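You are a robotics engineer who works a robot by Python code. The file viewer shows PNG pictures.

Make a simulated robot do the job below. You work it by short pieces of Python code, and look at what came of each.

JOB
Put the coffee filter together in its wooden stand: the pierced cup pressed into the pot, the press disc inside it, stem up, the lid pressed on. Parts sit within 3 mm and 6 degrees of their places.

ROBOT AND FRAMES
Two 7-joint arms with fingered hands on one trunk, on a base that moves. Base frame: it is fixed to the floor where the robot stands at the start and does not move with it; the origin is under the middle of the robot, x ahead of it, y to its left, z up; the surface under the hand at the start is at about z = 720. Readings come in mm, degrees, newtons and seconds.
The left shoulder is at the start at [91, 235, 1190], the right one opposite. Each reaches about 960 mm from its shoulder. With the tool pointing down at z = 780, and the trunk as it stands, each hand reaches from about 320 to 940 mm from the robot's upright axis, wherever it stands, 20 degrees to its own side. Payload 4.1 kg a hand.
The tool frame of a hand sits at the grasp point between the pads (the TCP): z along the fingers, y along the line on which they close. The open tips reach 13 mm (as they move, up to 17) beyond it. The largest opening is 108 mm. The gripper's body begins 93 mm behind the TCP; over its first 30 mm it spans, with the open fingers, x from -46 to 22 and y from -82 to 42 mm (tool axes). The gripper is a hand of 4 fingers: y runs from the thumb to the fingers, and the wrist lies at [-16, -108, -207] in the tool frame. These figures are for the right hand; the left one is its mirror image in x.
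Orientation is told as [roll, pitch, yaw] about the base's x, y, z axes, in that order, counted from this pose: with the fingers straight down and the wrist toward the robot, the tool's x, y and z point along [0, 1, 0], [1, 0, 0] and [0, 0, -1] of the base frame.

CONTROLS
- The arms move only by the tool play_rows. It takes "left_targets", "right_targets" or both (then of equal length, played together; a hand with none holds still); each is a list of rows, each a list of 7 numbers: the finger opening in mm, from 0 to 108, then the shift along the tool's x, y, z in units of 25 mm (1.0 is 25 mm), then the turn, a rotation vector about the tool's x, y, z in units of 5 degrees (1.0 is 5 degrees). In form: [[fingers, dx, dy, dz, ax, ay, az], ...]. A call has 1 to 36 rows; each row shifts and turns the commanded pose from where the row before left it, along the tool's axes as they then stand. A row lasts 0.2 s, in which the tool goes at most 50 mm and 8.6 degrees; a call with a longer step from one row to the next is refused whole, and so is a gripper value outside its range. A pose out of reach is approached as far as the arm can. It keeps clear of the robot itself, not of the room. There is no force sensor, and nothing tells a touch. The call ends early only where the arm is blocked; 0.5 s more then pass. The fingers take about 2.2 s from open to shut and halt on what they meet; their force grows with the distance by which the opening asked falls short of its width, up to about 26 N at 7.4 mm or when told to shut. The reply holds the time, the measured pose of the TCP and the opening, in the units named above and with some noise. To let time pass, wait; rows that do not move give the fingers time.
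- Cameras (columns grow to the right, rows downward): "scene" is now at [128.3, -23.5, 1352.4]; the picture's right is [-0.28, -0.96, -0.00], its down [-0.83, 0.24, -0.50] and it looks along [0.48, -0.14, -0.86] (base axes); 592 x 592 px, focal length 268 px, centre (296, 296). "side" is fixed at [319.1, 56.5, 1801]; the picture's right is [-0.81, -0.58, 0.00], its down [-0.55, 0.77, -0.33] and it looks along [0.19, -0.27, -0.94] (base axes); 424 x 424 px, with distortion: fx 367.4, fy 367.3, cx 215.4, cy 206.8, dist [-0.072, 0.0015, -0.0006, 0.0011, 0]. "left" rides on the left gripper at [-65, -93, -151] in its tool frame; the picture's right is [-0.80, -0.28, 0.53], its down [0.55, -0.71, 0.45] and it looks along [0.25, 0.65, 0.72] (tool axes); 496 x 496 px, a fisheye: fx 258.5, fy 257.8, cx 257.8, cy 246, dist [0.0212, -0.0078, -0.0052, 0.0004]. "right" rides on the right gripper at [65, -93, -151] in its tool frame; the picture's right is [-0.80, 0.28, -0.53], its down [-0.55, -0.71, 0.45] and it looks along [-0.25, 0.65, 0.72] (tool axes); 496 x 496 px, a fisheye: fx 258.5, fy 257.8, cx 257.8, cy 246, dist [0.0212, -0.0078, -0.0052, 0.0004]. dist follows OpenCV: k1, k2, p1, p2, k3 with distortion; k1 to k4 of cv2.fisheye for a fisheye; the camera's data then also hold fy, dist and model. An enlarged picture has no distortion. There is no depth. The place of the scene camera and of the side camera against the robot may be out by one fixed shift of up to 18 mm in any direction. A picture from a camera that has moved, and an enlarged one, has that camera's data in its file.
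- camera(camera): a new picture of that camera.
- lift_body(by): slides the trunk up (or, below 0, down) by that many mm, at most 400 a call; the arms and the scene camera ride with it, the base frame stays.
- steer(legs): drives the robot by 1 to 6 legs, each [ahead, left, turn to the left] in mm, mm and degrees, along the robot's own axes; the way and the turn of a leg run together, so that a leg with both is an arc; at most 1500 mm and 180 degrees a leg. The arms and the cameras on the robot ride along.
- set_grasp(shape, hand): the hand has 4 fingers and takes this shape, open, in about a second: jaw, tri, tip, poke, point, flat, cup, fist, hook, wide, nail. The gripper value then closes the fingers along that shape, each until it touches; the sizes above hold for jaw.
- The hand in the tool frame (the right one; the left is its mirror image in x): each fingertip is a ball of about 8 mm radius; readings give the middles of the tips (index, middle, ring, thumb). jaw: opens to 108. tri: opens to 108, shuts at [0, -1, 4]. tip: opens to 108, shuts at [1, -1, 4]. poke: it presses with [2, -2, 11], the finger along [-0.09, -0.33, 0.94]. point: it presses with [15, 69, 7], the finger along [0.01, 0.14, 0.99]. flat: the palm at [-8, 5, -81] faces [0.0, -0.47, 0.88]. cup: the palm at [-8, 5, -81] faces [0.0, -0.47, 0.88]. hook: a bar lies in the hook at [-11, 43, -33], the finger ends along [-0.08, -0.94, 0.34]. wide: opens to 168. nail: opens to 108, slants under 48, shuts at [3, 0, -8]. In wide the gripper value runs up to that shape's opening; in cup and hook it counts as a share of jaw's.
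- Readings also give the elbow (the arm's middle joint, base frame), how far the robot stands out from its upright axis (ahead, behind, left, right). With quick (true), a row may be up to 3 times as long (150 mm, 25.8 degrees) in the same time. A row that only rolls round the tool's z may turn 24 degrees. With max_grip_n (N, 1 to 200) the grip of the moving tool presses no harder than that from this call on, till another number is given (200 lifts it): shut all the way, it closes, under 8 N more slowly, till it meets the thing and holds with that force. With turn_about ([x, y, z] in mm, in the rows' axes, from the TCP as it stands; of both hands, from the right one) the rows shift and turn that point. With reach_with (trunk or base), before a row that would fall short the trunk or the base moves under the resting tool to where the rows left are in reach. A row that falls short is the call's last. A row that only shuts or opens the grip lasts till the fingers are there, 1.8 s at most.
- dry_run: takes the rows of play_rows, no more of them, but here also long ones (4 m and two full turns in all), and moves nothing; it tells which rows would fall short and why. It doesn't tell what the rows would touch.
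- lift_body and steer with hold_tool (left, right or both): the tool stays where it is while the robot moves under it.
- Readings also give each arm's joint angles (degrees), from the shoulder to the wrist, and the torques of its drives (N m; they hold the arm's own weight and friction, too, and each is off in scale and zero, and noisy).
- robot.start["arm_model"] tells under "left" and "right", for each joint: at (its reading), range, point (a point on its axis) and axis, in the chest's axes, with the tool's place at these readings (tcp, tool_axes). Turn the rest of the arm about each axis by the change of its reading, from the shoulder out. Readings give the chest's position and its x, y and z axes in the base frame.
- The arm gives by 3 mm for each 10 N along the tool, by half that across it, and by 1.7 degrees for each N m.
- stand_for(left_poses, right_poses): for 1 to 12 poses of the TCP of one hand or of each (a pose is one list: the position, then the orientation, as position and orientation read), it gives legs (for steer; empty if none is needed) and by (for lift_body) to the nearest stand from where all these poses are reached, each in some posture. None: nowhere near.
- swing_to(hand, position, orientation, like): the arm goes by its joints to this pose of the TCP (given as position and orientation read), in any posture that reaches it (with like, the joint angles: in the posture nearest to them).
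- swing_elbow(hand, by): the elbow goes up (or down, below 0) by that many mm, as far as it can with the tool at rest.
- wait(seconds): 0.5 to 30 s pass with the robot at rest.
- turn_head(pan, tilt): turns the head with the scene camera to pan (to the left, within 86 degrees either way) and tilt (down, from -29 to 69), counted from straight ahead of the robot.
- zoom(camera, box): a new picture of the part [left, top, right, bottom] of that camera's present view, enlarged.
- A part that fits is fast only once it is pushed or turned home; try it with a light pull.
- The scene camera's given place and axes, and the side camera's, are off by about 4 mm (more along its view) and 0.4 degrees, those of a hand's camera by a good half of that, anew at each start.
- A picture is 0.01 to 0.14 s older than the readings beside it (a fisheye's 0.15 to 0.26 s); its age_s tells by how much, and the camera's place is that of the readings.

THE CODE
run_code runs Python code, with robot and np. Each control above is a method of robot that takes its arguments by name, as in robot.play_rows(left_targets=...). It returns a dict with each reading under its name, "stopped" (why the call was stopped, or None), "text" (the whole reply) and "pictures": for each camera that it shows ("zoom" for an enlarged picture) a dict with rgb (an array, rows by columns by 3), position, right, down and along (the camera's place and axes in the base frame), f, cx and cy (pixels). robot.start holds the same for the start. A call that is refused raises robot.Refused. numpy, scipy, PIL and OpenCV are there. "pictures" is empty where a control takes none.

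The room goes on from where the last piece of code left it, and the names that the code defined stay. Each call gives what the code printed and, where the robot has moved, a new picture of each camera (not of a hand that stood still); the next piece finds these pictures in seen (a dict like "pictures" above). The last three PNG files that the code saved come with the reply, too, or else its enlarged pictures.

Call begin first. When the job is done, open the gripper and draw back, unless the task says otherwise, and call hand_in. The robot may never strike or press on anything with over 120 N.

Request:
begin()

```text
The code runs in /workdir/runs/start0.
t: 0.0
left_position: [672.8, 30.2, 1034.1]
left_orientation: [0.1, 0.2, 0.0]
left_opening: 107.6
left_shape: jaw
left_fingertips: [[-9.1, 61.6, 5.0], [9.9, 60.7, 3.8], [27.6, 61.9, -0.3], [7.3, -61.3, 1.9]]
left_joint angles: [73.4, 35.6, -57.5, 109.4, 47.1, -97.5, 78.2]
left_joint torques: [24.55, 4.56, 9.57, 1.81, -1.26, 0.1, 0.15]
left_elbow: [452.3, 352.5, 1132.9]
right_position: [438.3, -460.7, 1049.2]
right_orientation: [0.0, 0.1, 0.1]
right_opening: 107.6
right_shape: jaw
right_fingertips: [[8.8, 61.5, 3.8], [-10.1, 62.1, 3.6], [-28.1, 62.9, 0.4], [-7.8, -61.3, 1.9]]
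right_joint angles: [8.6, 144.5, -45.7, 137.0, 26.8, -3.1, 100.0]
right_joint torques: [6.31, 13.27, 5.24, -3.95, -0.01, -0.08, -0.05]
right_elbow: [63.4, -479.5, 1475.3]
trunk travel left (down, up): [-682.0, 258.0]
robot x, y, heading: [1.9, -0.6, 0.1]
stands out: [755.0, 289.0, 420.0, 567.0]
chest position: [3.6, -1.7, 1175.1]
chest axes: [[1.0, 0.0, -0.0033], [0.0, 1.0, 0.0013], [0.0033, -0.0013, 1.0]]
head pan, tilt: [-16.4, 59.5]
at 0 s; pictures: scene, right, left, side
```

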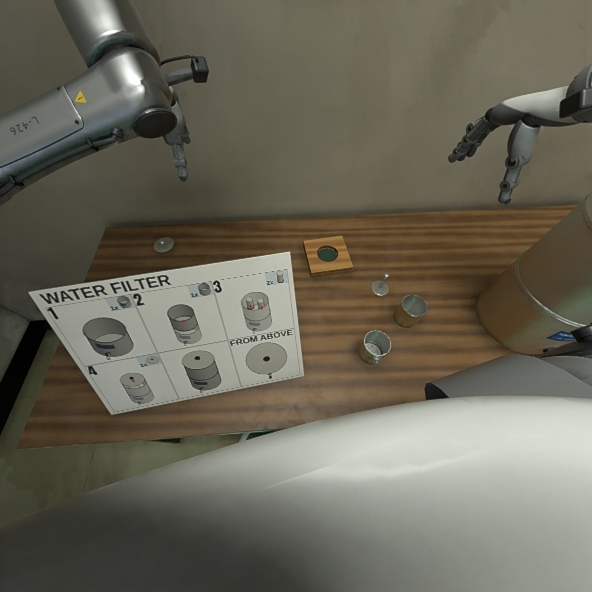

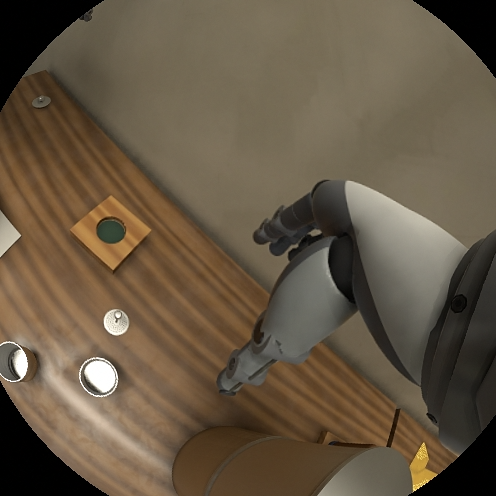

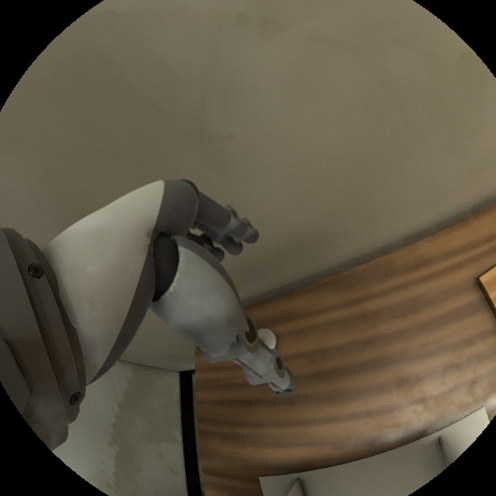

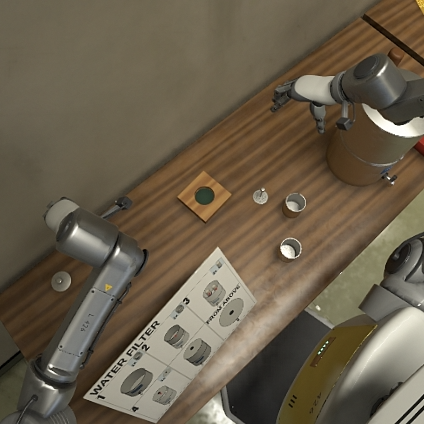

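```python
import json
from PIL import Image
print(robot.start.keys())
print(json.dumps({k:v for k,v in robot.start.items() if k not in('pictures','text')},default=str)[:5000])
for k,p in robot.start['pictures'].items():
    print(k,{a:b for a,b in p.items() if a!='rgb'})
z1=robot.zoom(camera='scene',box=[290,220,440,370])
z2=robot.zoom(camera='side',box=[170,160,320,310])
z3=robot.zoom(camera='scene',box=[20,200,320,440])
```

```text
dict_keys(['stopped', 'text', 't', 'left_position', 'left_orientation', 'left_opening', 'left_shape', 'left_fingertips', 'left_joint angles', 'left_joint torques', 'left_elbow', 'right_position', 'right_orientation', 'right_opening', 'right_shape', 'right_fingertips', 'right_joint angles', 'right_joint torques', 'right_elbow', 'trunk travel left (down, up)', 'robot x, y, heading', 'stands out', 'chest position', 'chest axes', 'head pan, tilt', 'pictures', 'arm_model'])
{"stopped": null, "t": 0.0, "left_position": [672.8, 30.2, 1034.1], "left_orientation": [0.1, 0.2, 0.0], "left_opening": 107.6, "left_shape": "jaw", "left_fingertips": [[-9.1, 61.6, 5.0], [9.9, 60.7, 3.8], [27.6, 61.9, -0.3], [7.3, -61.3, 1.9]], "left_joint angles": [73.4, 35.6, -57.5, 109.4, 47.1, -97.5, 78.2], "left_joint torques": [24.55, 4.56, 9.57, 1.81, -1.26, 0.1, 0.15], "left_elbow": [452.3, 352.5, 1132.9], "right_position": [438.3, -460.7, 1049.2], "right_orientation": [0.0, 0.1, 0.1], "right_opening": 107.6, "right_shape": "jaw", "right_fingertips": [[8.8, 61.5, 3.8], [-10.1, 62.1, 3.6], [-28.1, 62.9, 0.4], [-7.8, -61.3, 1.9]], "right_joint angles": [8.6, 144.5, -45.7, 137.0, 26.8, -3.1, 100.0], "right_joint torques": [6.31, 13.27, 5.24, -3.95, -0.01, -0.08, -0.05], "right_elbow": [63.4, -479.5, 1475.3], "trunk travel left (down, up)": [-682.0, 258.0], "robot x, y,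 heading": [1.9, -0.6, 0.1], "stands out": [755.0, 289.0, 420.0, 567.0], "chest position": [3.6, -1.7, 1175.1], "chest axes": [[1.0, 0.0, -0.0033], [0.0, 1.0, 0.0013], [0.0033, -0.0013, 1.0]], "head pan, tilt": [-16.4, 59.5], "arm_model": {"left": {"at": [73.42, 35.64, -57.53, 109.44, 47.07, -97.5, 78.2], "range": [[-66.0, 170.0], [-23.0, 147.0], [-147.0, 147.0], [2.0, 144.0], [-164.0, 164.0], [-115.0, 115.0], [-172.0, 172.0]], "point": [[66.1, 167.2, 0.3], [86.9, 236.2, 15.1], [191.4, 280.1, -3.5], [448.1, 354.3, -41.2], [488.1, 253.8, -20.0], [557.4, 49.5, 69.9], [590.7, 49.4, 26.1]], "axis": [[0.001, -0.9557, -0.2943], [0.2822, -0.282, 0.917], [-0.9097, -0.3821, 0.1625], [-0.0746, -0.2344, -0.9693], [-0.0825, 0.9701, -0.2283], [-0.7784, -0.2057, -0.5931], [-0.6062, 0.001, 0.7953]], "slides": [false, false, false, false, false, false, false], "tcp": [666.7, 33.0, -136.4], "tool_axes": [[-0.0004, 1.0, -0.0016], [1.0, 0.0005, 0.0055], [0.0055, -0.0016, -1.0]]}, "right": {"at": [8.62, 144.47, -45.66, 137.05, 26.82, -3.06, 100.0], "range": [[-66.0, 170.0], [-23.0, 147.0], [-147.0, 147.0], [2.0, 144.0], [-164.0, 164.0], [-115.0, 115.0], [-172.0, 172.0]], "point": [[66.1, -164.1, 0.7], [69.3, -237.6, 1.1], [58.6, -304.5, 93.9], [58.1, -477.9, 300.7], [137.2, -497.6, 226.5], [322.5, -474.6, 85.9], [355.8, -474.7, 42.1]], "axis": [[-0.001, -0.955, 0.2968], [-0.9882, -0.0445, -0.1465], [-0.0935, -0.5821, 0.8077], [0.6221, 0.5993, 0.5039], [0.5981, 0.0516, -0.7998], [0.7831, 0.1744, 0.5969], [0.6063, -0.0009, -0.7952]], "slides": [false, false, false, false, false, false, false], "tcp": [431.9, -458.7, -120.5], "tool_axes": [[-0.0001, 1.0, -0.0012], [1.0, 0.0001, 0.0057], [0.0057, -0.0012, -1.0]]}}}
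scene {'position': array([ 128.3,  -23.5, 1352.4]), 'right': array([-2.819e-01, -9.594e-01, -3.000e-04]), 'down': array([-0.8284,  0.2436, -0.5044]), 'along': array([ 0.484 , -0.1419, -0.8635]), 'f': 267.5, 'cx': 296.0, 'cy': 296.0, 'age_s': 0.133}
right {'position': array([ 345.6, -397.5, 1201.1]), 'right': array([ 0.2844, -0.7981,  0.5313]), 'down': array([-0.705 , -0.5496, -0.4483]), 'along': array([ 0.6497, -0.2471, -0.7189]), 'f': 258.5, 'cx': 257.8, 'cy': 246.0, 'fy': 257.8, 'dist': array([ 0.0212, -0.0078, -0.0052,  0.0004]), 'model': 'fisheye', 'age_s': 0.188}
left {'position': array([ 582.1,  -34.5, 1184.9]), 'right': array([-0.2834, -0.7978, -0.5323]), 'down': array([-0.706 ,  0.5492, -0.4472]), 'along': array([ 0.6491,  0.249 , -0.7188]), 'f': 258.5, 'cx': 257.8, 'cy': 246.0, 'fy': 257.8, 'dist': array([ 0.0212, -0.0078, -0.0052,  0.0004]), 'model': 'fisheye', 'age_s': 0.182}
side {'position': array([ 319.1,   56.5, 1801. ]), 'right': array([-0.8113, -0.5847,  0.    ]), 'down': array([-0.5514,  0.7652, -0.3323]), 'along': array([ 0.1943, -0.2696, -0.9432]), 'f': 367.4, 'cx': 215.4, 'cy': 206.8, 'fy': 367.3, 'dist': array([-0.072 ,  0.0015, -0.0006,  0.0011,  0.    ]), 'model': 'radial', 'age_s': 0.139}
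at 0 s; pictures: 002_zoom.png, 003_zoom.png, 004_zoom.png
```

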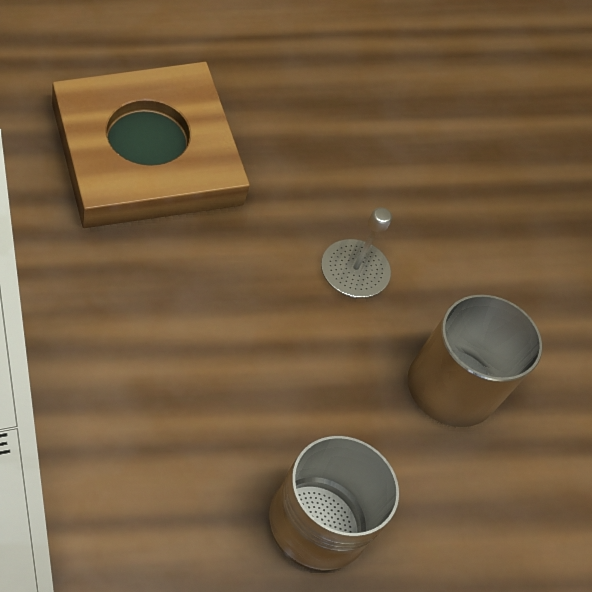

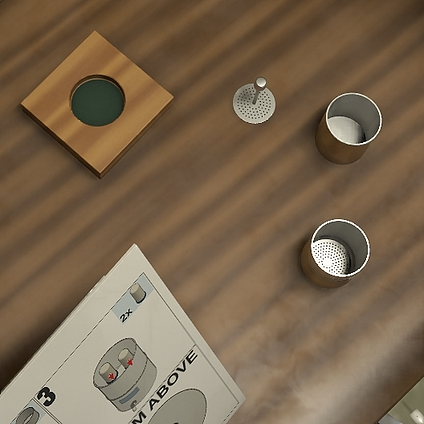

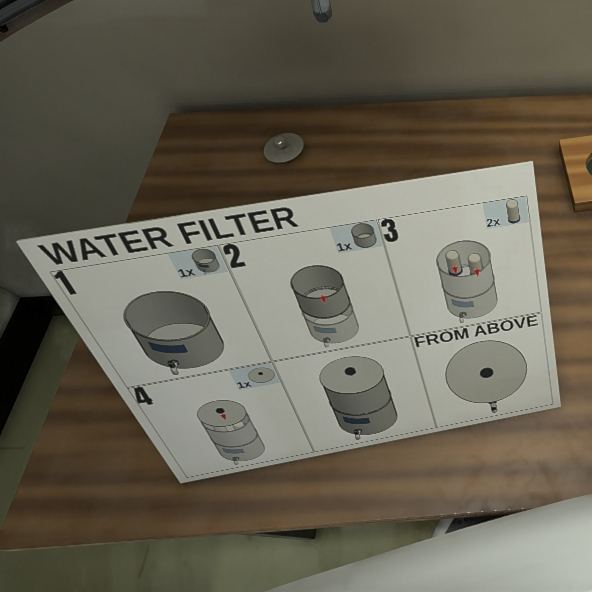

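```python
import cv2
from scipy.spatial.transform import Rotation as Rot
from scipy.optimize import least_squares
np.set_printoptions(precision=2,suppress=True,linewidth=150)
def ray(p,u,v):
    fx=p['f'];fy=p.get('fy',fx)
    x=(u-p['cx'])/fx;y=(v-p['cy'])/fy
    m=p.get('model')
    if m=='fisheye':
        k=p['dist'];td=np.hypot(x,y);t=td
        for _ in range(20):
            t=td/(1+k[0]*t**2+k[1]*t**4+k[2]*t**6+k[3]*t**8)
        d=np.array([np.sin(t)*x/max(td,1e-9),np.sin(t)*y/max(td,1e-9),np.cos(t)])
    elif m=='radial':
        K=np.array([[fx,0,p['cx']],[0,fy,p['cy']],[0,0,1]])
        q=cv2.undistortPoints(np.array([[[u,v]]],float),K,np.array(p['dist']))[0,0]
        d=np.array([q[0],q[1],1])
    else: d=np.array([x,y,1.])
    w=d[0]*np.array(p['right'])+d[1]*np.array(p['down'])+d[2]*np.array(p['along'])
    return w/np.linalg.norm(w)
def onz(p,u,v,z):
    r=ray(p,u,v);o=np.array(p['position']);return o+r*(z-o[2])/r[2]
def proj(p,P):
    P=np.atleast_2d(P)-np.array(p['position'])
    c=np.stack([P@np.array(p['right']),P@np.array(p['down']),P@np.array(p['along'])],1)
    fx=p['f'];fy=p.get('fy',fx);m=p.get('model')
    if m=='fisheye':
        r=np.hypot(c[:,0],c[:,1]);t=np.arctan2(r,c[:,2]);k=p['dist']
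        td=t*(1+k[0]*t**2+k[1]*t**4+k[2]*t**6+k[3]*t**8)
        x=c[:,0]/r*td;y=c[:,1]/r*td
    else:
        x=c[:,0]/c[:,2];y=c[:,1]/c[:,2]
        if m=='radial':
            k1,k2,p1,p2,k3=p['dist'];r2=x*x+y*y;s=1+k1*r2+k2*r2**2+k3*r2**3
            x,y=x*s+2*p1*x*y+p2*(r2+2*x*x),y*s+p1*(r2+2*y*y)+2*p2*x*y
    return np.stack([fx*x+p['cx'],fy*y+p['cy']],1)
def tri(obs):
    A=np.zeros((3,3));b=np.zeros(3)
    for p,u,v in obs:
        r=ray(p,u,v);M=np.eye(3)-np.outer(r,r);A+=M;b+=M@np.array(p['position'])
    X=np.linalg.solve(A,b)
    return X,[round(float(np.linalg.norm(np.cross(X-np.array(p['position']),ray(p,u,v)))),1) for p,u,v in obs]
def Z(cam,box):
    r=robot.zoom(camera=cam,box=[int(round(b)) for b in box]);return r['pictures']['zoom']
Z1=z1['pictures']['zoom'];Z2=z2['pictures']['zoom'];Z3=z3['pictures']['zoom']
print({a:b for a,b in Z1.items() if a!='rgb'})
za=Z('scene',[345,270,445,370])
zb=Z('right',[0,290,150,440])
zc=Z('side',[30,250,100,320])
print({a:b for a,b in zb.items() if a!='rgb'})
print('pot rim',tri([(Z1,492,338),(Z2,354,119)]))
print('cup rim',tri([(Z1,346,486),(Z2,341,248)]))
print('disc',tri([(Z1,356,268),(Z2,254,104)]))
print('knob',tri([(Z1,382,215),(Z2,261,82)]))
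print('hole',tri([(Z1,148,132),(Z2,97,101)]))
```

```text
{'position': array([ 128.3,  -23.5, 1352.4]), 'right': array([-0.28, -0.96, -0.  ]), 'down': array([-0.83,  0.24, -0.5 ]), 'along': array([ 0.48, -0.14, -0.86]), 'f': 1055.8, 'cx': 23.7, 'cy': 299.9, 'age_s': 0.133}
{'position': array([ 345.6, -397.5, 1201.1]), 'right': array([ 0.28, -0.8 ,  0.53]), 'down': array([-0.7 , -0.55, -0.45]), 'along': array([ 0.65, -0.25, -0.72]), 'f': 252.8, 'cx': 541.8, 'cy': -46.3, 'age_s': 0.188}
pot rim (array([ 343.7 , -388.71,  775.45]), [0.3, 0.3])
cup rim (array([ 281.18, -261.56,  774.22]), [0.2, 0.2])
disc (array([ 447.36, -366.32,  708.31]), [0.2, 0.2])
knob (array([ 447.54, -365.93,  774.69]), [0.5, 0.5])
hole (array([ 587.89, -256.25,  734.45]), [1.1, 1.1])
at 0 s; pictures: 005_zoom.png, 006_zoom.png, 007_zoom.png
```

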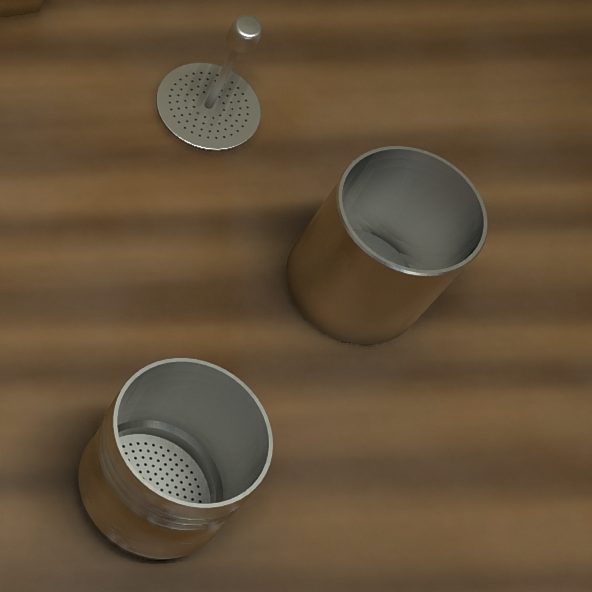

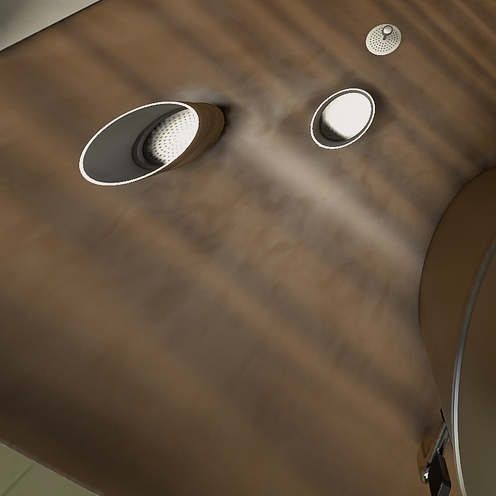

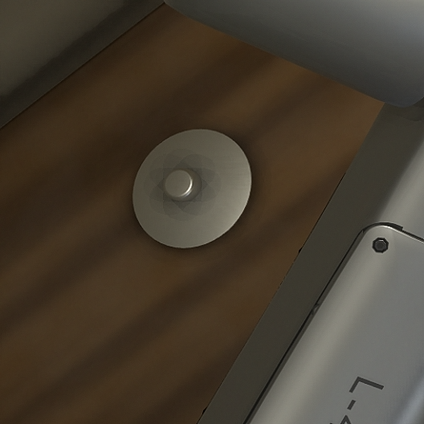

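```python
zd=Z('right',[75,300,145,400])
ze=Z('right',[60,180,160,280])
zf=Z('right',[20,80,65,125])
print({a:b for a,b in zd.items() if a!='rgb'})
print(zd['rgb'].shape)
```

```text
{'position': array([ 345.6, -397.5, 1201.1]), 'right': array([ 0.28, -0.8 ,  0.53]), 'down': array([-0.7 , -0.55, -0.45]), 'along': array([ 0.65, -0.25, -0.72]), 'f': 805.8, 'cx': 839.4, 'cy': -182.6, 'age_s': 0.188}
(496, 496, 3)
at 0 s; pictures: 008_zoom.png, 009_zoom.png, 010_zoom.png
```

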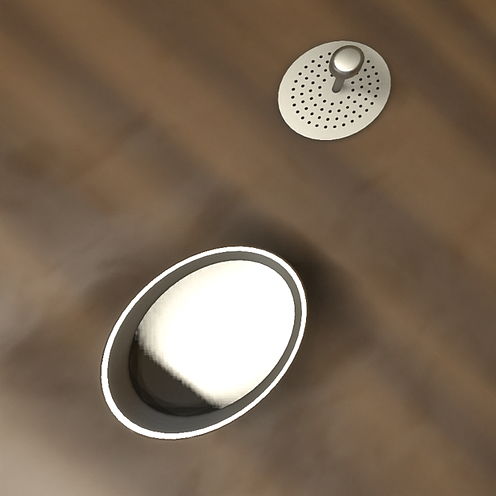

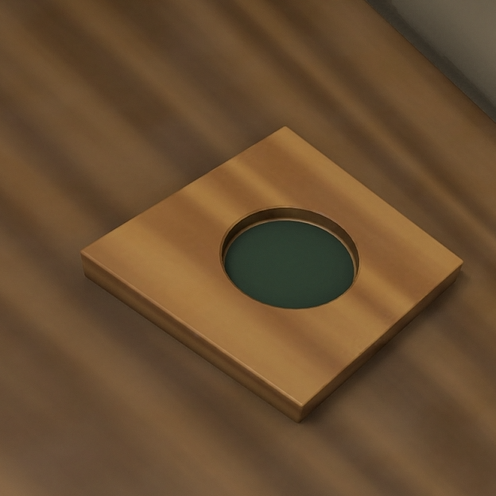

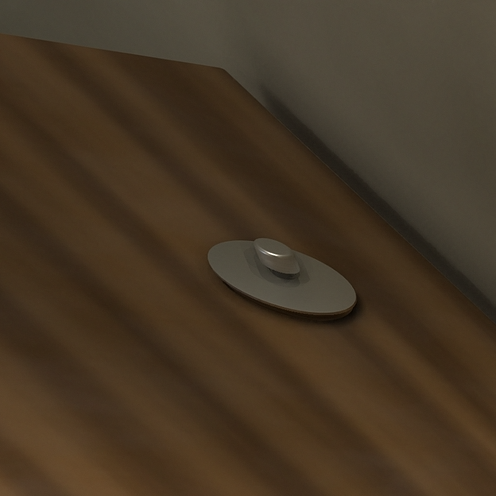

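```python
S0=robot.start['pictures']['scene'];D0=robot.start['pictures']['side'];R0=robot.start['pictures']['right'];L0=robot.start['pictures']['left']
for z in (718,722): print('disc by hand',onz(zd,335,91,z))
print('knob',tri([(zd,346,59),(Z1,382,215)]))
print('sheet TR',tri([(S0,290,252),(D0,218,246)]))
print('sheet BR',tri([(S0,304,376),(D0,258,301)]))
print('sheet TL',tri([(S0,28,291),(D0,84,397)]))
print('lid',tri([(Z3,280,143),(zc,178,183)]))
print('lid hand',onz(zf,282,278,730), onz(zf,273,247,750))
print('lid base',tri([(Z3,283,148),(zc,192,188)]))
print('wall', onz(S0,105,228,707),onz(S0,296,216,707),onz(S0,570,205,707))
print('front', onz(S0,18,447,707),onz(S0,296,429,707))
for nm,a,b,c in [('c1',(53,83),(96,31),(286,127)),('c2',(207,62),(174,95),(463,263)),('c3',(249,184),(98,174),(303,407)),('c4',(83,208),(21,104),(81,253))]:
    print(nm,onz(Z1,*a,734),onz(Z2,*b,734),onz(ze,*c,746))
print('urn', onz(S0,478,305,707),onz(D0,328,160,707),onz(D0,360,186,707), onz(R0,173,470,720),onz(R0,215,427,720))
Image.fromarray(cv2.resize(D0['rgb'],None,fx=2.5,fy=2.5,interpolation=cv2.INTER_CUBIC)).save('a.png')
```

```text
disc by hand [ 438.83 -371.06  718.  ]
disc by hand [ 438.06 -371.28  722.  ]
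knob (array([ 445.15, -367.87,  772.42]), [3.8, 3.8])
sheet TR (array([ 427.89, -102.39,  979.58]), [2.2, 2.2])
sheet BR (array([273.47, -88.97, 708.76]), [3.5, 3.5])
sheet TL (array([460.33, 316.61, 992.26]), [4.1, 4.1])
lid (array([778.36, 210.12, 727.59]), [4.6, 4.6])
lid hand [756.19 185.75 730.  ] [755.23 182.46 750.  ]
lid base (array([773.87, 208.75, 720.47]), [4.6, 4.6])
wall [914.89 399.01 707.  ] [ 790.99 -217.99  707.  ] [  573.1  -1149.32   707.  ]
front [302.23 534.61 707.  ] [170.07 -35.54 707.  ]
c1 [ 654.31 -201.37  734.  ] [ 639.49 -325.69  734.  ] [ 641.06 -214.26  746.  ]
c2 [ 641.   -323.14  734.  ] [ 522.53 -313.45  734.  ] [ 627.19 -331.05  746.  ]
c3 [ 522.19 -309.19  734.  ] [ 536.73 -189.81  734.  ] [ 511.14 -318.11  746.  ]
c4 [ 535.94 -187.22  734.  ] [ 654.28 -205.26  734.  ] [ 523.86 -201.48  746.  ]
urn [ 322.01 -599.85  707.  ] [ 336.94 -609.41  707.  ] [ 204.53 -589.59  707.  ] [ 234.99 -572.71  720.  ] [ 344.22 -618.37  720.  ]
at 0 s; pictures: a.png
```

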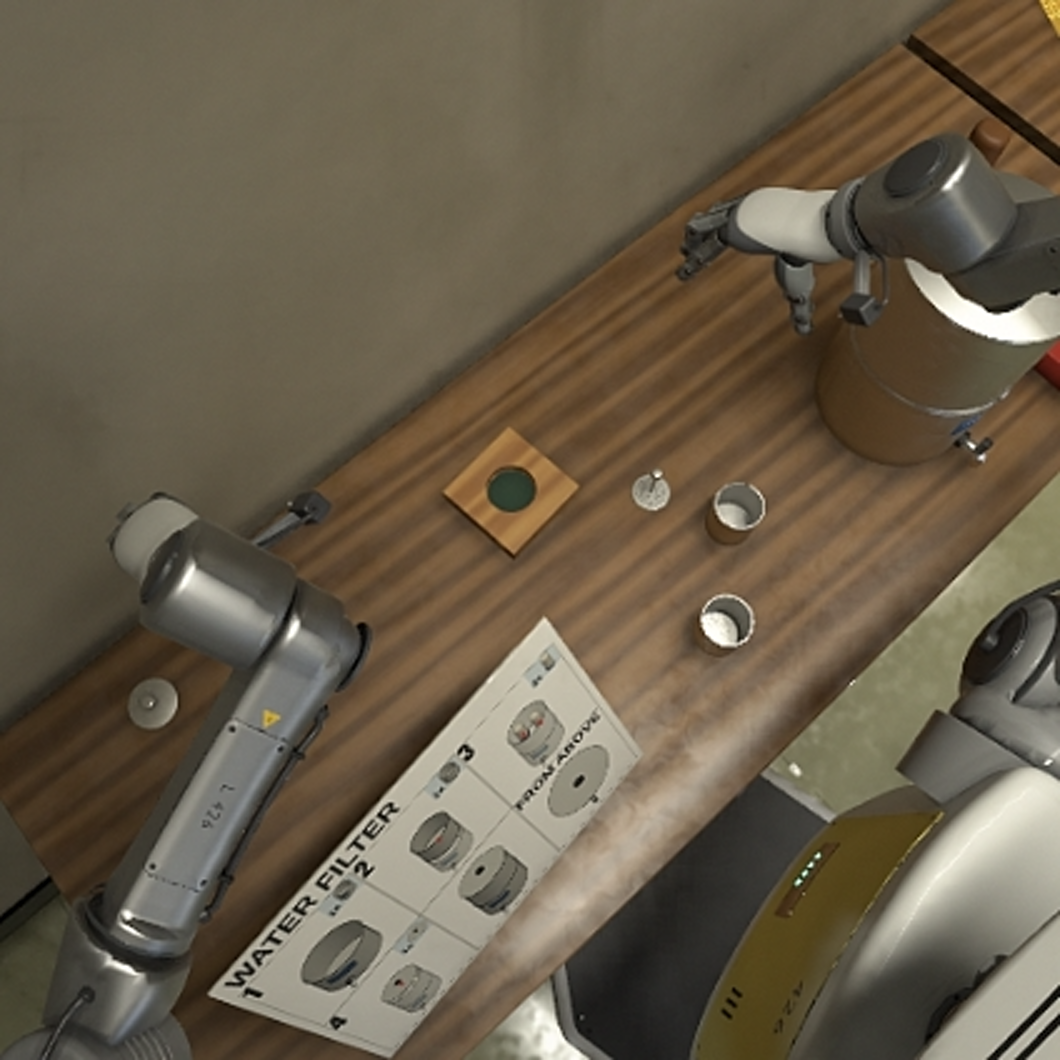

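```python
RB=np.array([[0,1,0],[1,0,0],[0,0,-1.]]).T
def Rof(o): return Rot.from_euler('xyz',o,degrees=True).as_matrix()@RB
def oof(R): return Rot.from_matrix(R@RB.T).as_euler('xyz',degrees=True)
last=robot.start
cmd={h:[np.array(last[h+'_position'],float),Rof(last[h+'_orientation'])] for h in('left','right')}
grip={'left':108.,'right':108.}
def show(r,h):
    print(h,'pos',r[h+'_position'],'ori',r[h+'_orientation'],'open',r[h+'_opening'],'elbow',r[h+'_elbow'],'stopped',r['stopped'],'t',r['t'])
def mkrows(p0,R0_,p1,R1,g,step=25,astep=6):
    rv=Rot.from_matrix(R0_.T@R1).as_rotvec();ang=np.degrees(np.linalg.norm(rv))
    n=int(max(1,np.ceil(np.linalg.norm(p1-p0)/step),np.ceil(ang/astep)))
    rows=[];R=R0_.copy()
    for i in range(n):
        d=R.T@((p1-p0)/n)
        rows.append([float(g)]+list(map(float,d/25))+list(map(float,np.degrees(rv)/n/5)))
        R=R@Rot.from_rotvec(rv/n).as_matrix()
    return rows
def play(h,rows,**kw):
    global last
    for i in range(0,len(rows),36):
        r=robot.play_rows(**{h+'_targets':rows[i:i+36]},**kw);last=r
        if r['stopped']: print('STOPPED',r['stopped']);break
    return r
def sync(h):
    cmd[h]=[np.array(last[h+'_position'],float),Rof(last[h+'_orientation'])]
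def go(h,p=None,o=None,g=None,step=25,astep=6,d=None,quiet=False,**kw):
    p0,R0_=cmd[h]
    p1=p0.copy() if p is None else np.array(p,float)
    if d is not None: p1=p1+np.array(d,float)
    R1=R0_ if o is None else (Rof(o) if np.ndim(o)==1 else np.array(o))
    if g is not None: grip[h]=g
    r=play(h,mkrows(p0,R0_,p1,R1,grip[h],step,astep),**kw)
    cmd[h]=[p1,R1]
    if r['stopped']: sync(h);print(r['text'])
    if not quiet: show(r,h)
    return r
def dry(h,ways):
    p0,R0_=cmd[h];rows=[]
    for p,o in ways:
        p=np.array(p,float);R=Rof(o)
        rows+=mkrows(p0,R0_,p,R,grip[h],step=100,astep=20);p0,R0_=p,R
    r=robot.dry_run(**{h+'_targets':rows});print(r['text']);return r
def cam(c): return robot.camera(camera=c)['pictures'][c]
r=robot.turn_head(pan=-55,tilt=50);last=r
print(r['text'])
dry('right',[([333,-395,900],[0,0,0]),([333,-395,770],[0,0,0]),([333,-395,900],[0,0,0]),([576,-266,900],[0,0,0]),([576,-266,780],[0,0,0]),([576,-266,900],[0,0,0]),([270,-268,900],[0,0,0]),([270,-268,770],[0,0,0])])
```

```text
t: 1.4
left_position: [672.5, 30.0, 1034.1]
left_orientation: [0.1, 0.2, 0.0]
left_opening: 107.6
left_shape: jaw
left_fingertips: [[-9.1, 61.6, 5.0], [9.9, 60.7, 3.8], [27.6, 61.9, -0.3], [7.3, -61.3, 1.9]]
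left_joint angles: [73.5, 35.6, -57.5, 109.4, 47.1, -97.6, 78.2]
left_joint torques: [24.74, 4.94, 9.69, 2.07, -1.27, 0.11, 0.12]
left_elbow: [452.3, 352.5, 1132.9]
right_position: [438.0, -460.2, 1049.0]
right_orientation: [0.0, 0.1, 0.1]
right_opening: 107.6
right_shape: jaw
right_fingertips: [[8.8, 61.5, 3.8], [-10.1, 62.1, 3.6], [-28.1, 62.9, 0.4], [-7.8, -61.3, 1.9]]
right_joint angles: [8.6, 144.5, -45.6, 137.1, 26.9, -3.0, 100.0]
right_joint torques: [6.08, 13.81, 5.27, -4.07, 0.0, -0.08, 0.0]
right_elbow: [63.4, -479.5, 1475.3]
trunk travel left (down, up): [-682.0, 258.0]
robot x, y, heading: [1.9, -0.6, 0.1]
stands out: [755.0, 289.0, 419.0, 566.0]
chest position: [3.6, -1.8, 1175.1]
chest axes: [[1.0, 0.0, -0.0033], [0.0, 1.0, 0.0013], [0.0033, -0.0013, 1.0]]
head pan, tilt: [-54.9, 50.0]
right hand would fall short: row 4, 5, 9, 10, 11, 12, 13, 15, 16, 17, 18, 19 (row 4: joint 1 at its end (1 is at the shoulder); short by 45.0 mm and 0.0 degrees; another posture of the arm reaches the last pose; with reach_with the robot looks for a place from which the rows are in reach)
right fingertips at the last pose, as now bent (base frame): [[331.0, -258.0, 768.0], [332.0, -277.0, 768.0], [332.0, -295.0, 772.0], [209.0, -274.0, 770.0]]
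at 1 s; pictures: scene, side
```

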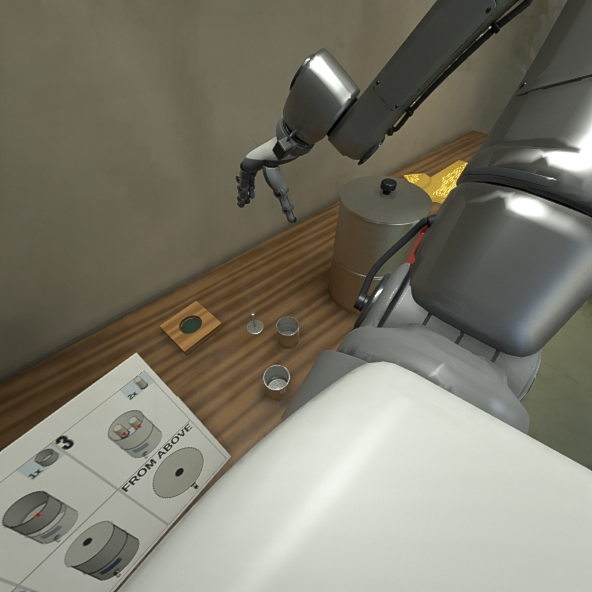

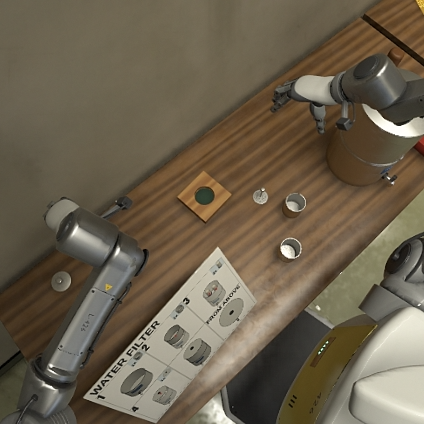

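```python
S1=r['pictures']['scene']
print('urn knob',onz(S1,388,183,1100),onz(S1,388,183,1050),onz(S1,388,183,1150))
print('urn left top',tri([(S1,340,192),(D0,363,104)]))
for z in (1000,1050,1100): print(z,onz(S1,340,192,z),onz(S1,432,205,z),onz(S1,385,225,z),onz(D0,363,106,z),onz(D0,410,137,z))
print('urn base',onz(S1,329,285,707),onz(S1,355,311,707))
AM=robot.start['arm_model']
def fk(h,q,full=False,st=None):
    st=st or last
    m=AM[h];R=np.eye(3);t=np.zeros(3);pts=[]
    for i in range(7):
        a=np.array(m['axis'][i]);a=a/np.linalg.norm(a);p=np.array(m['point'][i])
        pts.append(R@p+t)
        Ri=Rot.from_rotvec(a*np.radians(q[i]-m['at'][i])).as_matrix()
        t=R@(p-Ri@p)+t;R=R@Ri
    C=np.array(st['chest axes']).T;c=np.array(st['chest position'])
    P=C@(R@np.array(m['tcp'])+t)+c;Rt=C@R@np.array(m['tool_axes']).T
    if full: return P,Rt,[C@x+c for x in pts]
    return P,Rt
print(fk('right',last['right_joint angles'],True))
def iks(h,p,o,n=40,st=None,seed=0):
    rng=np.random.default_rng(seed);rg=np.array(AM[h]['range']);R=Rof(o);out=[]
    def f(q):
        P,Rt=fk(h,q,st=st)
        return np.r_[P-p,300*Rot.from_matrix(R.T@Rt).as_rotvec()]
    for i in range(n):
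        s=least_squares(f,rng.uniform(rg[:,0],rg[:,1]),bounds=(rg[:,0],rg[:,1]),max_nfev=60)
        if s.cost<1:
            out.append((s.x,min((s.x-rg[:,0]).min(),(rg[:,1]-s.x).min()),fk(h,s.x,True,st)[2][3]))
    out.sort(key=lambda a:-a[1]);return out
import time
t0=time.time()
for p in ([333,-395,770],[576,-266,800],[270,-268,770]):
    print(p)
    for q,m,e in iks('right',np.array(p),[0,0,0],20)[:6]: print('  ',q.round(),round(m),e.round())
print(time.time()-t0)
```

```text
Traceback (most recent call last):
  File "code6", line 1, in <module>
    S1=r['pictures']['scene']
       ~~~~~~~~~~~~~^^^^^^^^^
KeyError: 'scene'
at 1 s; pictures: none, as the robot has not moved
```

```python
S1=seen['scene']
print('urn left top',tri([(S1,340,192),(D0,363,104)]))
for z in (1000,1050,1100): print(z,onz(S1,340,192,z),onz(S1,432,205,z),onz(S1,385,225,z),onz(D0,363,106,z),onz(D0,410,137,z))
print('urn base',onz(S1,329,285,707),onz(S1,355,311,707))
AM=robot.start['arm_model']
def fk(h,q,full=False,st=None):
    st=st or last
    m=AM[h];R=np.eye(3);t=np.zeros(3);pts=[]
    for i in range(7):
        a=np.array(m['axis'][i]);a=a/np.linalg.norm(a);p=np.array(m['point'][i])
        pts.append(R@p+t)
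        Ri=Rot.from_rotvec(a*np.radians(q[i]-m['at'][i])).as_matrix()
        t=R@(p-Ri@p)+t;R=R@Ri
    C=np.array(st['chest axes']).T;c=np.array(st['chest position'])
    P=C@(R@np.array(m['tcp'])+t)+c;Rt=C@R@np.array(m['tool_axes']).T
    if full: return P,Rt,[C@x+c for x in pts]
    return P,Rt
print(fk('right',last['right_joint angles'],True))
def iks(h,p,o,n=40,st=None,seed=0):
    rng=np.random.default_rng(seed);rg=np.array(AM[h]['range']);R=Rof(o);out=[]
    def f(q):
        P,Rt=fk(h,q,st=st)
        return np.r_[P-p,300*Rot.from_matrix(R.T@Rt).as_rotvec()]
    for i in range(n):
        s=least_squares(f,rng.uniform(rg[:,0],rg[:,1]),bounds=(rg[:,0],rg[:,1]),max_nfev=60)
        if s.cost<1:
            out.append((s.x,min((s.x-rg[:,0]).min(),(rg[:,1]-s.x).min()),fk(h,s.x,True,st)[2][3]))
    out.sort(key=lambda a:-a[1]);return out
import time
t0=time.time()
for p in ([333,-395,770],[576,-266,800],[270,-268,770]):
    print(p)
    for q,m,e in iks('right',np.array(p),[0,0,0],20)[:8]: print('  ',q.round(),round(m),e.round())
print(time.time()-t0)
```

```text
urn left top (array([ 336.35, -567.6 , 1071.19]), [0.1, 0.1])
1000 [ 391.98 -686.19 1000.  ] [ 173.69 -763.84 1000.  ] [ 236.2  -617.32 1000.  ] [ 335.06 -623.05 1000.  ] [ 193.46 -613.23 1000.  ]
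1050 [ 352.93 -602.76 1050.  ] [ 164.44 -669.81 1050.  ] [ 218.41 -543.29 1050.  ] [ 334.06 -580.63 1050.  ] [ 201.3  -571.43 1050.  ]
1100 [ 313.88 -519.33 1100.  ] [ 155.18 -575.78 1100.  ] [ 200.63 -469.27 1100.  ] [ 333.06 -538.21 1100.  ] [ 209.14 -529.62 1100.  ]
urn base [ 359.02 -628.82  707.  ] [ 238.85 -581.75  707.  ]
(array([ 435.02, -459.59, 1052.64]), array([[-0.,  1.,  0.],
       [ 1.,  0.,  0.],
       [ 0.,  0., -1.]]), [array([  69.7 , -165.9 , 1175.37]), array([  72.9 , -239.4 , 1175.66]), array([  62.52, -306.37, 1268.45]), array([  62.76, -479.91, 1475.13]), array([ 141.62, -499.44, 1400.63]), array([ 326.41, -476.15, 1259.41]), array([ 359.54, -476.1 , 1215.48])])
[333, -395, 770]
   [  53.   98. -128.  135.  -34.  -45.  126.] 9 [ 144. -614. 1231.]
   [ 20.  99. -90. 137. -27. -44. 116.] 7 [ 106. -621. 1210.]
   [-16.  93. -48. 138. -16. -44. 100.] 6 [  51. -623. 1172.]
   [-34.  72. -20. 141.   4. -50.  65.] 3 [ -44. -593. 1072.]
   [  86.   18.  146.  133.  -37.  -96. -147.] 1 [ 471. -268. 1151.]
   [   2.   98.  -43.  138. -164.   44.  -96.] 0 [  96. -622. 1206.]
   [   2.   98.  -44.  138. -164.   44.  -96.] 0 [  97. -622. 1206.]
   [-32.  38.  -1. 144.  20. -68.  24.] 0 [-105. -465.  915.]
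[576, -266, 800]
   [  58.   69.  -74.  111. -138.   56. -108.] 26 [ 313. -545. 1144.]
   [ 16.  39. -29. 121.  18. -84.  45.] 23 [ 203. -460.  889.]
   [ 17.  42. -32. 122.  19. -82.  49.] 22 [ 208. -476.  904.]
   [  71.   70. -110.  123.   17.  -52.  106.] 21 [ 329. -536. 1185.]
   [ 39.  65. -68. 123.  23. -65.  80.] 21 [ 268. -553. 1061.]
   [  94.   62. -141.  120.    6.  -43.  132.] 6 [ 379. -477. 1269.]
   [102. -23. 135. 111. -38. -62. -89.] 0 [ 397.   -1. 1173.]
   [  98.   59. -147.  119.    3.  -41.  139.] 0 [ 389. -460. 1283.]
[270, -268, 770]
11.83014726638794
at 1 s; pictures: none, as the robot has not moved
```

```python
def skew(a): return np.array([[0,-a[2],a[1]],[a[2],0,-a[0]],[-a[1],a[0],0]])
PRE={}
for h in AM:
    m=AM[h];A=np.array(m['axis']);A/=np.linalg.norm(A,axis=1)[:,None]
    PRE[h]=(A,np.array(m['point']),np.array(m['at']),[skew(a) for a in A],np.array(m['tcp']),np.array(m['tool_axes']).T,np.array(m['range']))
def fkj(h,q,c,C):
    A,Pn,at,K,tcp,TA,rg=PRE[h];R=C.copy();t=c.copy();pts=np.zeros((7,3));ax=np.zeros((7,3))
    th=np.radians(q-at)
    for i in range(7):
        pts[i]=R@Pn[i]+t;ax[i]=R@A[i]
        Ri=np.eye(3)+np.sin(th[i])*K[i]+(1-np.cos(th[i]))*K[i]@K[i]
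        R=R@Ri;t=pts[i]-R@Pn[i]
    P=R@tcp+t
    J=np.vstack([np.cross(ax,P-pts).T,300*ax.T])*np.pi/180
    return P,R@TA,pts,J
def ik1(h,q,p,R,c,C,it=40):
    rg=PRE[h][6];mid=rg.mean(1);half=(rg[:,1]-rg[:,0])/2
    for i in range(it):
        P,Rt,pts,J=fkj(h,q,c,C)
        e=np.r_[p-P,300*cv2.Rodrigues(R@Rt.T)[0].ravel()]
        n=np.linalg.norm(e)
        if n<0.5: return q,pts
        dq=J.T@np.linalg.solve(J@J.T+0.05*np.eye(6),e*min(1,150/n))
        dq*=min(1,25/np.abs(dq).max())
        q=np.clip(q+dq,rg[:,0],rg[:,1])
    return None,None
URN=np.array([245,-670.]);UR=125;UZ=1095
def urnclr(pts):
    seg=[(pts[1],pts[3]),(pts[3],pts[5])];m=1e9
    for a,b in seg:
        X=a+np.linspace(0,1,12)[:,None]*(b-a)
        dr=np.maximum(0,np.linalg.norm(X[:,:2]-URN,axis=1)-UR);dz=np.maximum(0,X[:,2]-UZ)
        m=min(m,np.hypot(dr,dz).min())
    return m
def sols(h,p,o,dc=(0,0,0),n=24):
    rng=np.random.default_rng(1);rg=PRE[h][6];out=[]
    c=np.array(last['chest position'])+dc;C=np.array(last['chest axes']).T
    for i in range(n):
        q0=np.array([rng.uniform(-50,100),rng.uniform(10,110),rng.uniform(-130,20),110,rng.uniform(-40,40),-50,rng.uniform(0,130)])
        q,pts=ik1(h,q0,np.array(p,float),Rof(o),c,C)
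        if q is not None: out.append((q,min((q-rg[:,0]).min(),(rg[:,1]-q).min()),pts[3],urnclr(pts)))
    out.sort(key=lambda a:a[0][0]);return out
t0=time.time()
for dz in (120,230):
  for yaw in (0,-25):
    for p in ([333,-395,770],[270,-268,770],[576,-266,800]):
        s=sols('right',p,[0,0,yaw],(0,0,dz),16)
        print(dz,yaw,p,len(s))
        for q,m,e,u in s[::max(1,len(s)//4)]: print('     ',q.round(),round(m),e.round(),round(u))
print(time.time()-t0)
```

```text
120 0 [333, -395, 770] 16
      [-28.  58. -30. 123.  -5. -41.  61.] 21 [ -56. -549. 1103.] 116
      [-25.  63. -35. 122. -10. -40.  70.] 22 [ -35. -568. 1124.] 107
      [-19.  71. -46. 121. -18. -39.  86.] 23 [   6. -592. 1156.] 88
      [  3.  81. -76. 119. -31. -41. 113.] 25 [  90. -613. 1208.] 51
120 0 [270, -268, 770] 16
      [-32.  44. -41. 130. -24. -55.  60.] 14 [-106. -476. 1044.] 237
      [-25.  52. -50. 130. -27. -57.  73.] 14 [ -62. -518. 1064.] 202
      [-18.  58. -60. 130. -30. -60.  84.] 14 [ -16. -548. 1082.] 160
      [  9.  68. -93. 130. -34. -68. 108.] 14 [ 112. -581. 1124.] 45
120 0 [576, -266, 800] 16
      [ 12.  37. -37. 107.  10. -66.  48.] 37 [ 173. -449.  990.] 107
      [ 18.  46. -49. 108.  11. -62.  62.] 36 [ 203. -492. 1037.] 58
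      [ 25.  53. -62. 108.  11. -58.  73.] 36 [ 233. -516. 1080.] 30
      [ 39.  59. -81. 108.   9. -53.  90.] 36 [ 278. -529. 1142.] 51
120 -25 [333, -395, 770] 16
      [-28.  45. -26. 124. -13. -61.  72.] 20 [ -78. -490. 1041.] 165
      [-24.  54. -35. 124. -14. -62.  85.] 20 [ -46. -533. 1074.] 144
      [-16.  65. -49. 124. -16. -63. 101.] 20 [   8. -575. 1118.] 108
      [  8.  77. -81. 124. -20. -65. 124.] 20 [ 108. -604. 1179.] 52
120 -25 [270, -268, 770] 16
      [-32.  31. -40. 129. -33. -71.  73.] 15 [-122. -407. 1004.] 288
      [-22.  45. -54. 130. -32. -78.  91.] 14 [ -53. -486. 1026.] 221
      [-16.  50. -62. 130. -31. -81.  99.] 14 [ -14. -513. 1038.] 178
      [ 12.  60. -96. 132. -26. -91. 125.] 12 [ 132. -553. 1082.] 37
120 -25 [576, -266, 800] 16
      [ 10.  23. -30. 103.  -7. -81.  61.] 34 [ 168. -370.  947.] 185
      [ 18.  39. -48. 106.   3. -80.  81.] 35 [ 212. -452. 1007.] 95
      [ 25.  45. -59. 107.   7. -79.  91.] 36 [ 240. -479. 1045.] 66
      [ 40.  53. -81. 109.  12. -74. 109.] 35 [ 298. -503. 1123.] 58
230 0 [333, -395, 770] 16
      [-24.  47. -33. 102. -13. -29.  60.] 42 [ -52. -500. 1148.] 128
      [-21.  51. -39. 101. -19. -29.  72.] 43 [ -32. -521. 1164.] 121
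      [-15.  58. -50.  99. -28. -30.  91.] 45 [   5. -550. 1188.] 104
      [  1.  67. -74.  98. -39. -35. 118.] 46 [  84. -580. 1228.] 71
230 0 [270, -268, 770] 16
      [-30.  34. -39. 109. -30. -39.  63.] 35 [-107. -428. 1117.] 254
      [-26.  41. -47. 108. -34. -42.  74.] 36 [ -77. -464. 1128.] 233
      [-18.  48. -58. 108. -37. -46.  88.] 36 [ -29. -503. 1143.] 192
      [  4.  58. -88. 108. -39. -57. 113.] 36 [  93. -545. 1174.] 103
230 0 [576, -266, 800] 16
      [ 12.  34. -45.  89.   3. -49.  55.] 55 [ 174. -430. 1088.] 125
      [ 14.  37. -50.  89.   3. -48.  61.] 55 [ 187. -445. 1101.] 107
      [ 22.  43. -64.  89.   2. -46.  75.] 55 [ 221. -473. 1138.] 85
      [ 31.  48. -79.  89.   0. -44.  91.] 55 [ 261. -488. 1178.] 101
230 -25 [333, -395, 770] 16
      [-25.  35. -27. 103. -21. -46.  74.] 41 [ -72. -440. 1108.] 176
      [-22.  43. -36. 103. -23. -48.  87.] 41 [ -46. -483. 1130.] 163
      [-16.  51. -48. 103. -24. -51. 100.] 41 [  -8. -521. 1156.] 139
      [  4.  64. -80. 104. -25. -57. 127.] 40 [  99. -569. 1209.] 82
230 -25 [270, -268, 770] 16
      [-32.  24. -36. 107. -39. -53.  78.] 34 [-122. -363. 1093.] 304
      [-24.  36. -49. 108. -37. -61.  94.] 36 [ -72. -435. 1105.] 259
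      [-18.  42. -59. 108. -36. -66. 103.] 36 [ -31. -470. 1114.] 215
      [  6.  52. -92. 110. -28. -78. 128.] 34 [ 109. -521. 1146.] 93
230 -25 [576, -266, 800] 16
      [  8.  19. -32.  85. -13. -64.  66.] 42 [ 156. -347. 1046.] 210
      [ 15.  31. -49.  87.  -6. -65.  83.] 50 [ 192. -409. 1082.] 141
      [ 21.  37. -61.  88.  -2. -65.  93.] 50 [ 223. -439. 1113.] 109
      [ 32.  44. -80.  89.   4. -64. 110.] 51 [ 277. -462. 1165.] 110
0.5737736225128174
at 1 s; pictures: none, as the robot has not moved
```

```python
last=robot.lift_body(by=230);sync('left');sync('right');show(last,'right');show(last,'left')
print(last['chest position'],last['right_joint angles'])
last=robot.turn_head(pan=-30,tilt=60)
r=go('right',[480,-330,1150],[0,0,0]);print(r['right_joint angles'])
c=np.array(last['chest position']);C=np.array(last['chest axes']).T
q0=np.array(last['right_joint angles'])
for q,m,e,u in sols('right',[460,-320,1020],[0,0,0])[::3]: print(q.round(),round(m),e.round(),round(u))
```

```text
right pos [438.4, -461.8, 1279.0] ori [0.1, 0.1, 0.1] open 107.6 elbow [63.0, -479.7, 1708.4] stopped None t 4.8
left pos [674.4, 29.6, 1262.4] ori [0.1, 0.3, 0.0] open 107.6 elbow [451.8, 349.5, 1360.2] stopped None t 4.8
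[4.5, -1.4, 1405.4] [8.7, 144.6, -45.7, 137.2, 27.2, -3.0, 99.7]
right pos [478.5, -330.6, 1153.4] ori [0.0, 0.1, 0.1] open 107.6 elbow [213.5, -530.3, 1600.8] stopped None t 8.8
[-50.7, 134.3, 13.9, 138.6, 13.6, -36.7, 119.4]
[ -5.  43. -20. 137.  15. -81.  42.] 7 [  71. -494. 1119.] 121
[  2.  63. -36. 137.  15. -71.  63.] 7 [ 107. -571. 1216.] 129
[  3.  65. -39. 137.  14. -69.  66.] 7 [ 113. -578. 1229.] 138
[  5.  67. -41. 137.  14. -68.  68.] 7 [ 119. -583. 1241.] 147
[ 10.  73. -50. 137.  12. -65.  76.] 7 [ 139. -595. 1277.] 170
[ 12.  74. -52. 137.  12. -64.  77.] 7 [ 143. -597. 1285.] 175
[ 23.  79. -67. 137.   8. -60.  87.] 7 [ 171. -604. 1330.] 198
[ 38.  83. -86. 136.   4. -57.  97.] 8 [ 201. -602. 1372.] 218
at 9 s; pictures: scene, right, left, side
```

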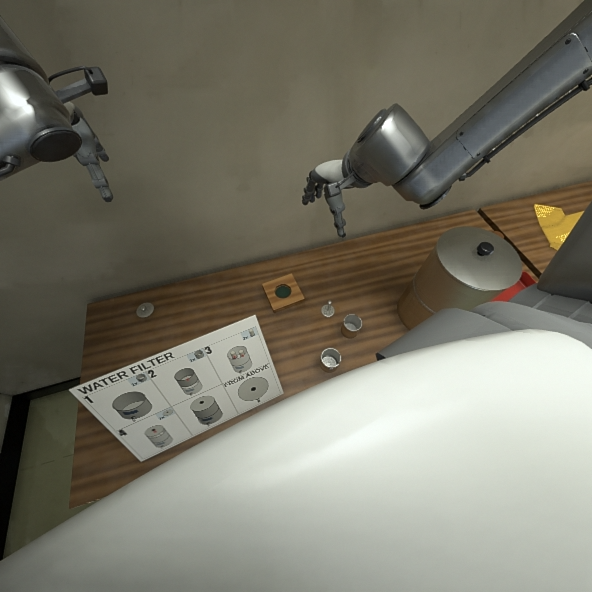

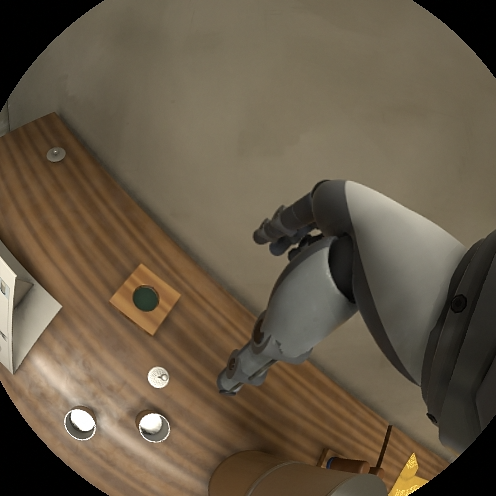

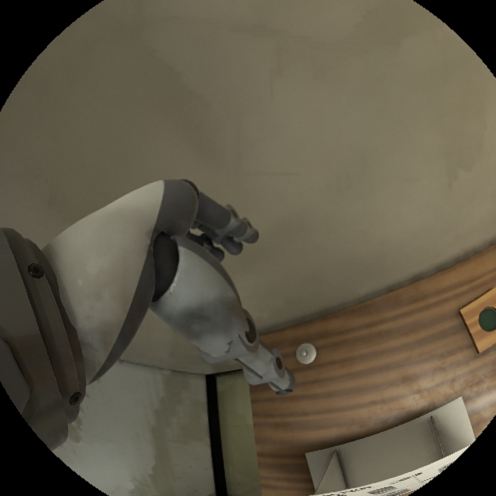

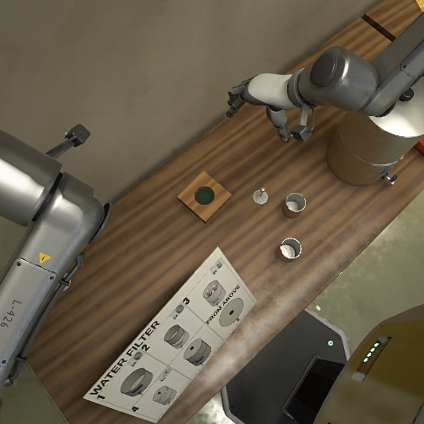

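```python
q0=np.array(last['right_joint angles'])
q1,pts=ik1('right',np.array([10,60,-45,130,12,-68,65.]),np.array([510,-320,1030.]),Rof([0,0,0]),c,C)
print(q1)
ok=True
for s in np.linspace(0,1,9):
    P,Rt,pts,J=fkj('right',q0+s*(q1-q0),c,C);print(P.round(),oof(Rt).round(),pts[3].round(),round(urnclr(pts)))
    ok&= urnclr(pts)>120 and P[0]<650 and P[1]>-480 and P[2]>980
print(ok)
if ok:
    last=robot.swing_to(hand='right',position=[510,-320,1030],orientation=[0,0,0],like=[float(x) for x in q1]);show(last,'right');print(last['right_joint angles'])
    cmd['right']=[np.array([510,-320,1030.]),Rof([0,0,0])]
```

```text
[ 12.35  64.85 -41.18 131.67  20.44 -68.93  65.03]
[ 478. -329. 1156.] [ 0. -0. -0.] [ 215. -532. 1601.] 348
[ 490. -394. 1177.] [-3. -6. -5.] [ 165. -563. 1586.] 332
[ 489. -445. 1182.] [ -5.  -9. -10.] [ 123. -588. 1556.] 312
[ 484. -479. 1172.] [ -5. -10. -14.] [  92. -608. 1512.] 290
[ 479. -491. 1148.] [ -4. -10. -16.] [  75. -620. 1458.] 265
[ 480. -480. 1115.] [ -3.  -8. -16.] [  74. -623. 1399.] 240
[ 487. -446. 1081.] [ -2.  -5. -14.] [  88. -617. 1339.] 211
[ 498. -391. 1051.] [-1. -2. -8.] [ 117. -601. 1284.] 180
[ 510. -320. 1030.] [ 0. -0. -0.] [ 158. -574. 1237.] 142
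False
at 9 s; pictures: none, as the robot has not moved
```

```python
VR=[seen['right']]
last=robot.swing_to(hand='right',position=[510,-320,1030],orientation=[0,0,0],like=[float(x) for x in q1]);show(last,'right');print(last['right_joint angles'])
cmd['right']=[np.array([510,-320,1030.]),Rof([0,0,0])]
last=robot.set_grasp(shape='tri',hand='right');print(last['right_fingertips'])
dry('right',[([333,-395,900],[0,0,0]),([333,-395,770],[0,0,0]),([333,-395,900],[0,0,0]),([576,-266,900],[0,0,0]),([576,-266,780],[0,0,0]),([576,-266,900],[0,0,0]),([270,-268,900],[0,0,0]),([270,-268,770],[0,0,0])])
```

```text
right pos [510.7, -318.7, 1029.6] ori [0.1, 0.2, -0.3] open 107.6 elbow [154.7, -572.5, 1229.9] stopped None t 11.8
[11.6, 64.0, -39.7, 132.4, 20.5, -70.3, 64.2]
[[10.1, 61.5, 4.6], [-10.1, 62.1, 3.6], [-26.8, -7.0, -57.1], [-7.8, -61.3, 1.9]]
every row is in reach
right fingertips at the last pose, as now bent (base frame): [[331.0, -258.0, 766.0], [332.0, -278.0, 766.0], [262.0, -295.0, 827.0], [209.0, -275.0, 768.0]]
at 13 s; pictures: scene, right, side
```

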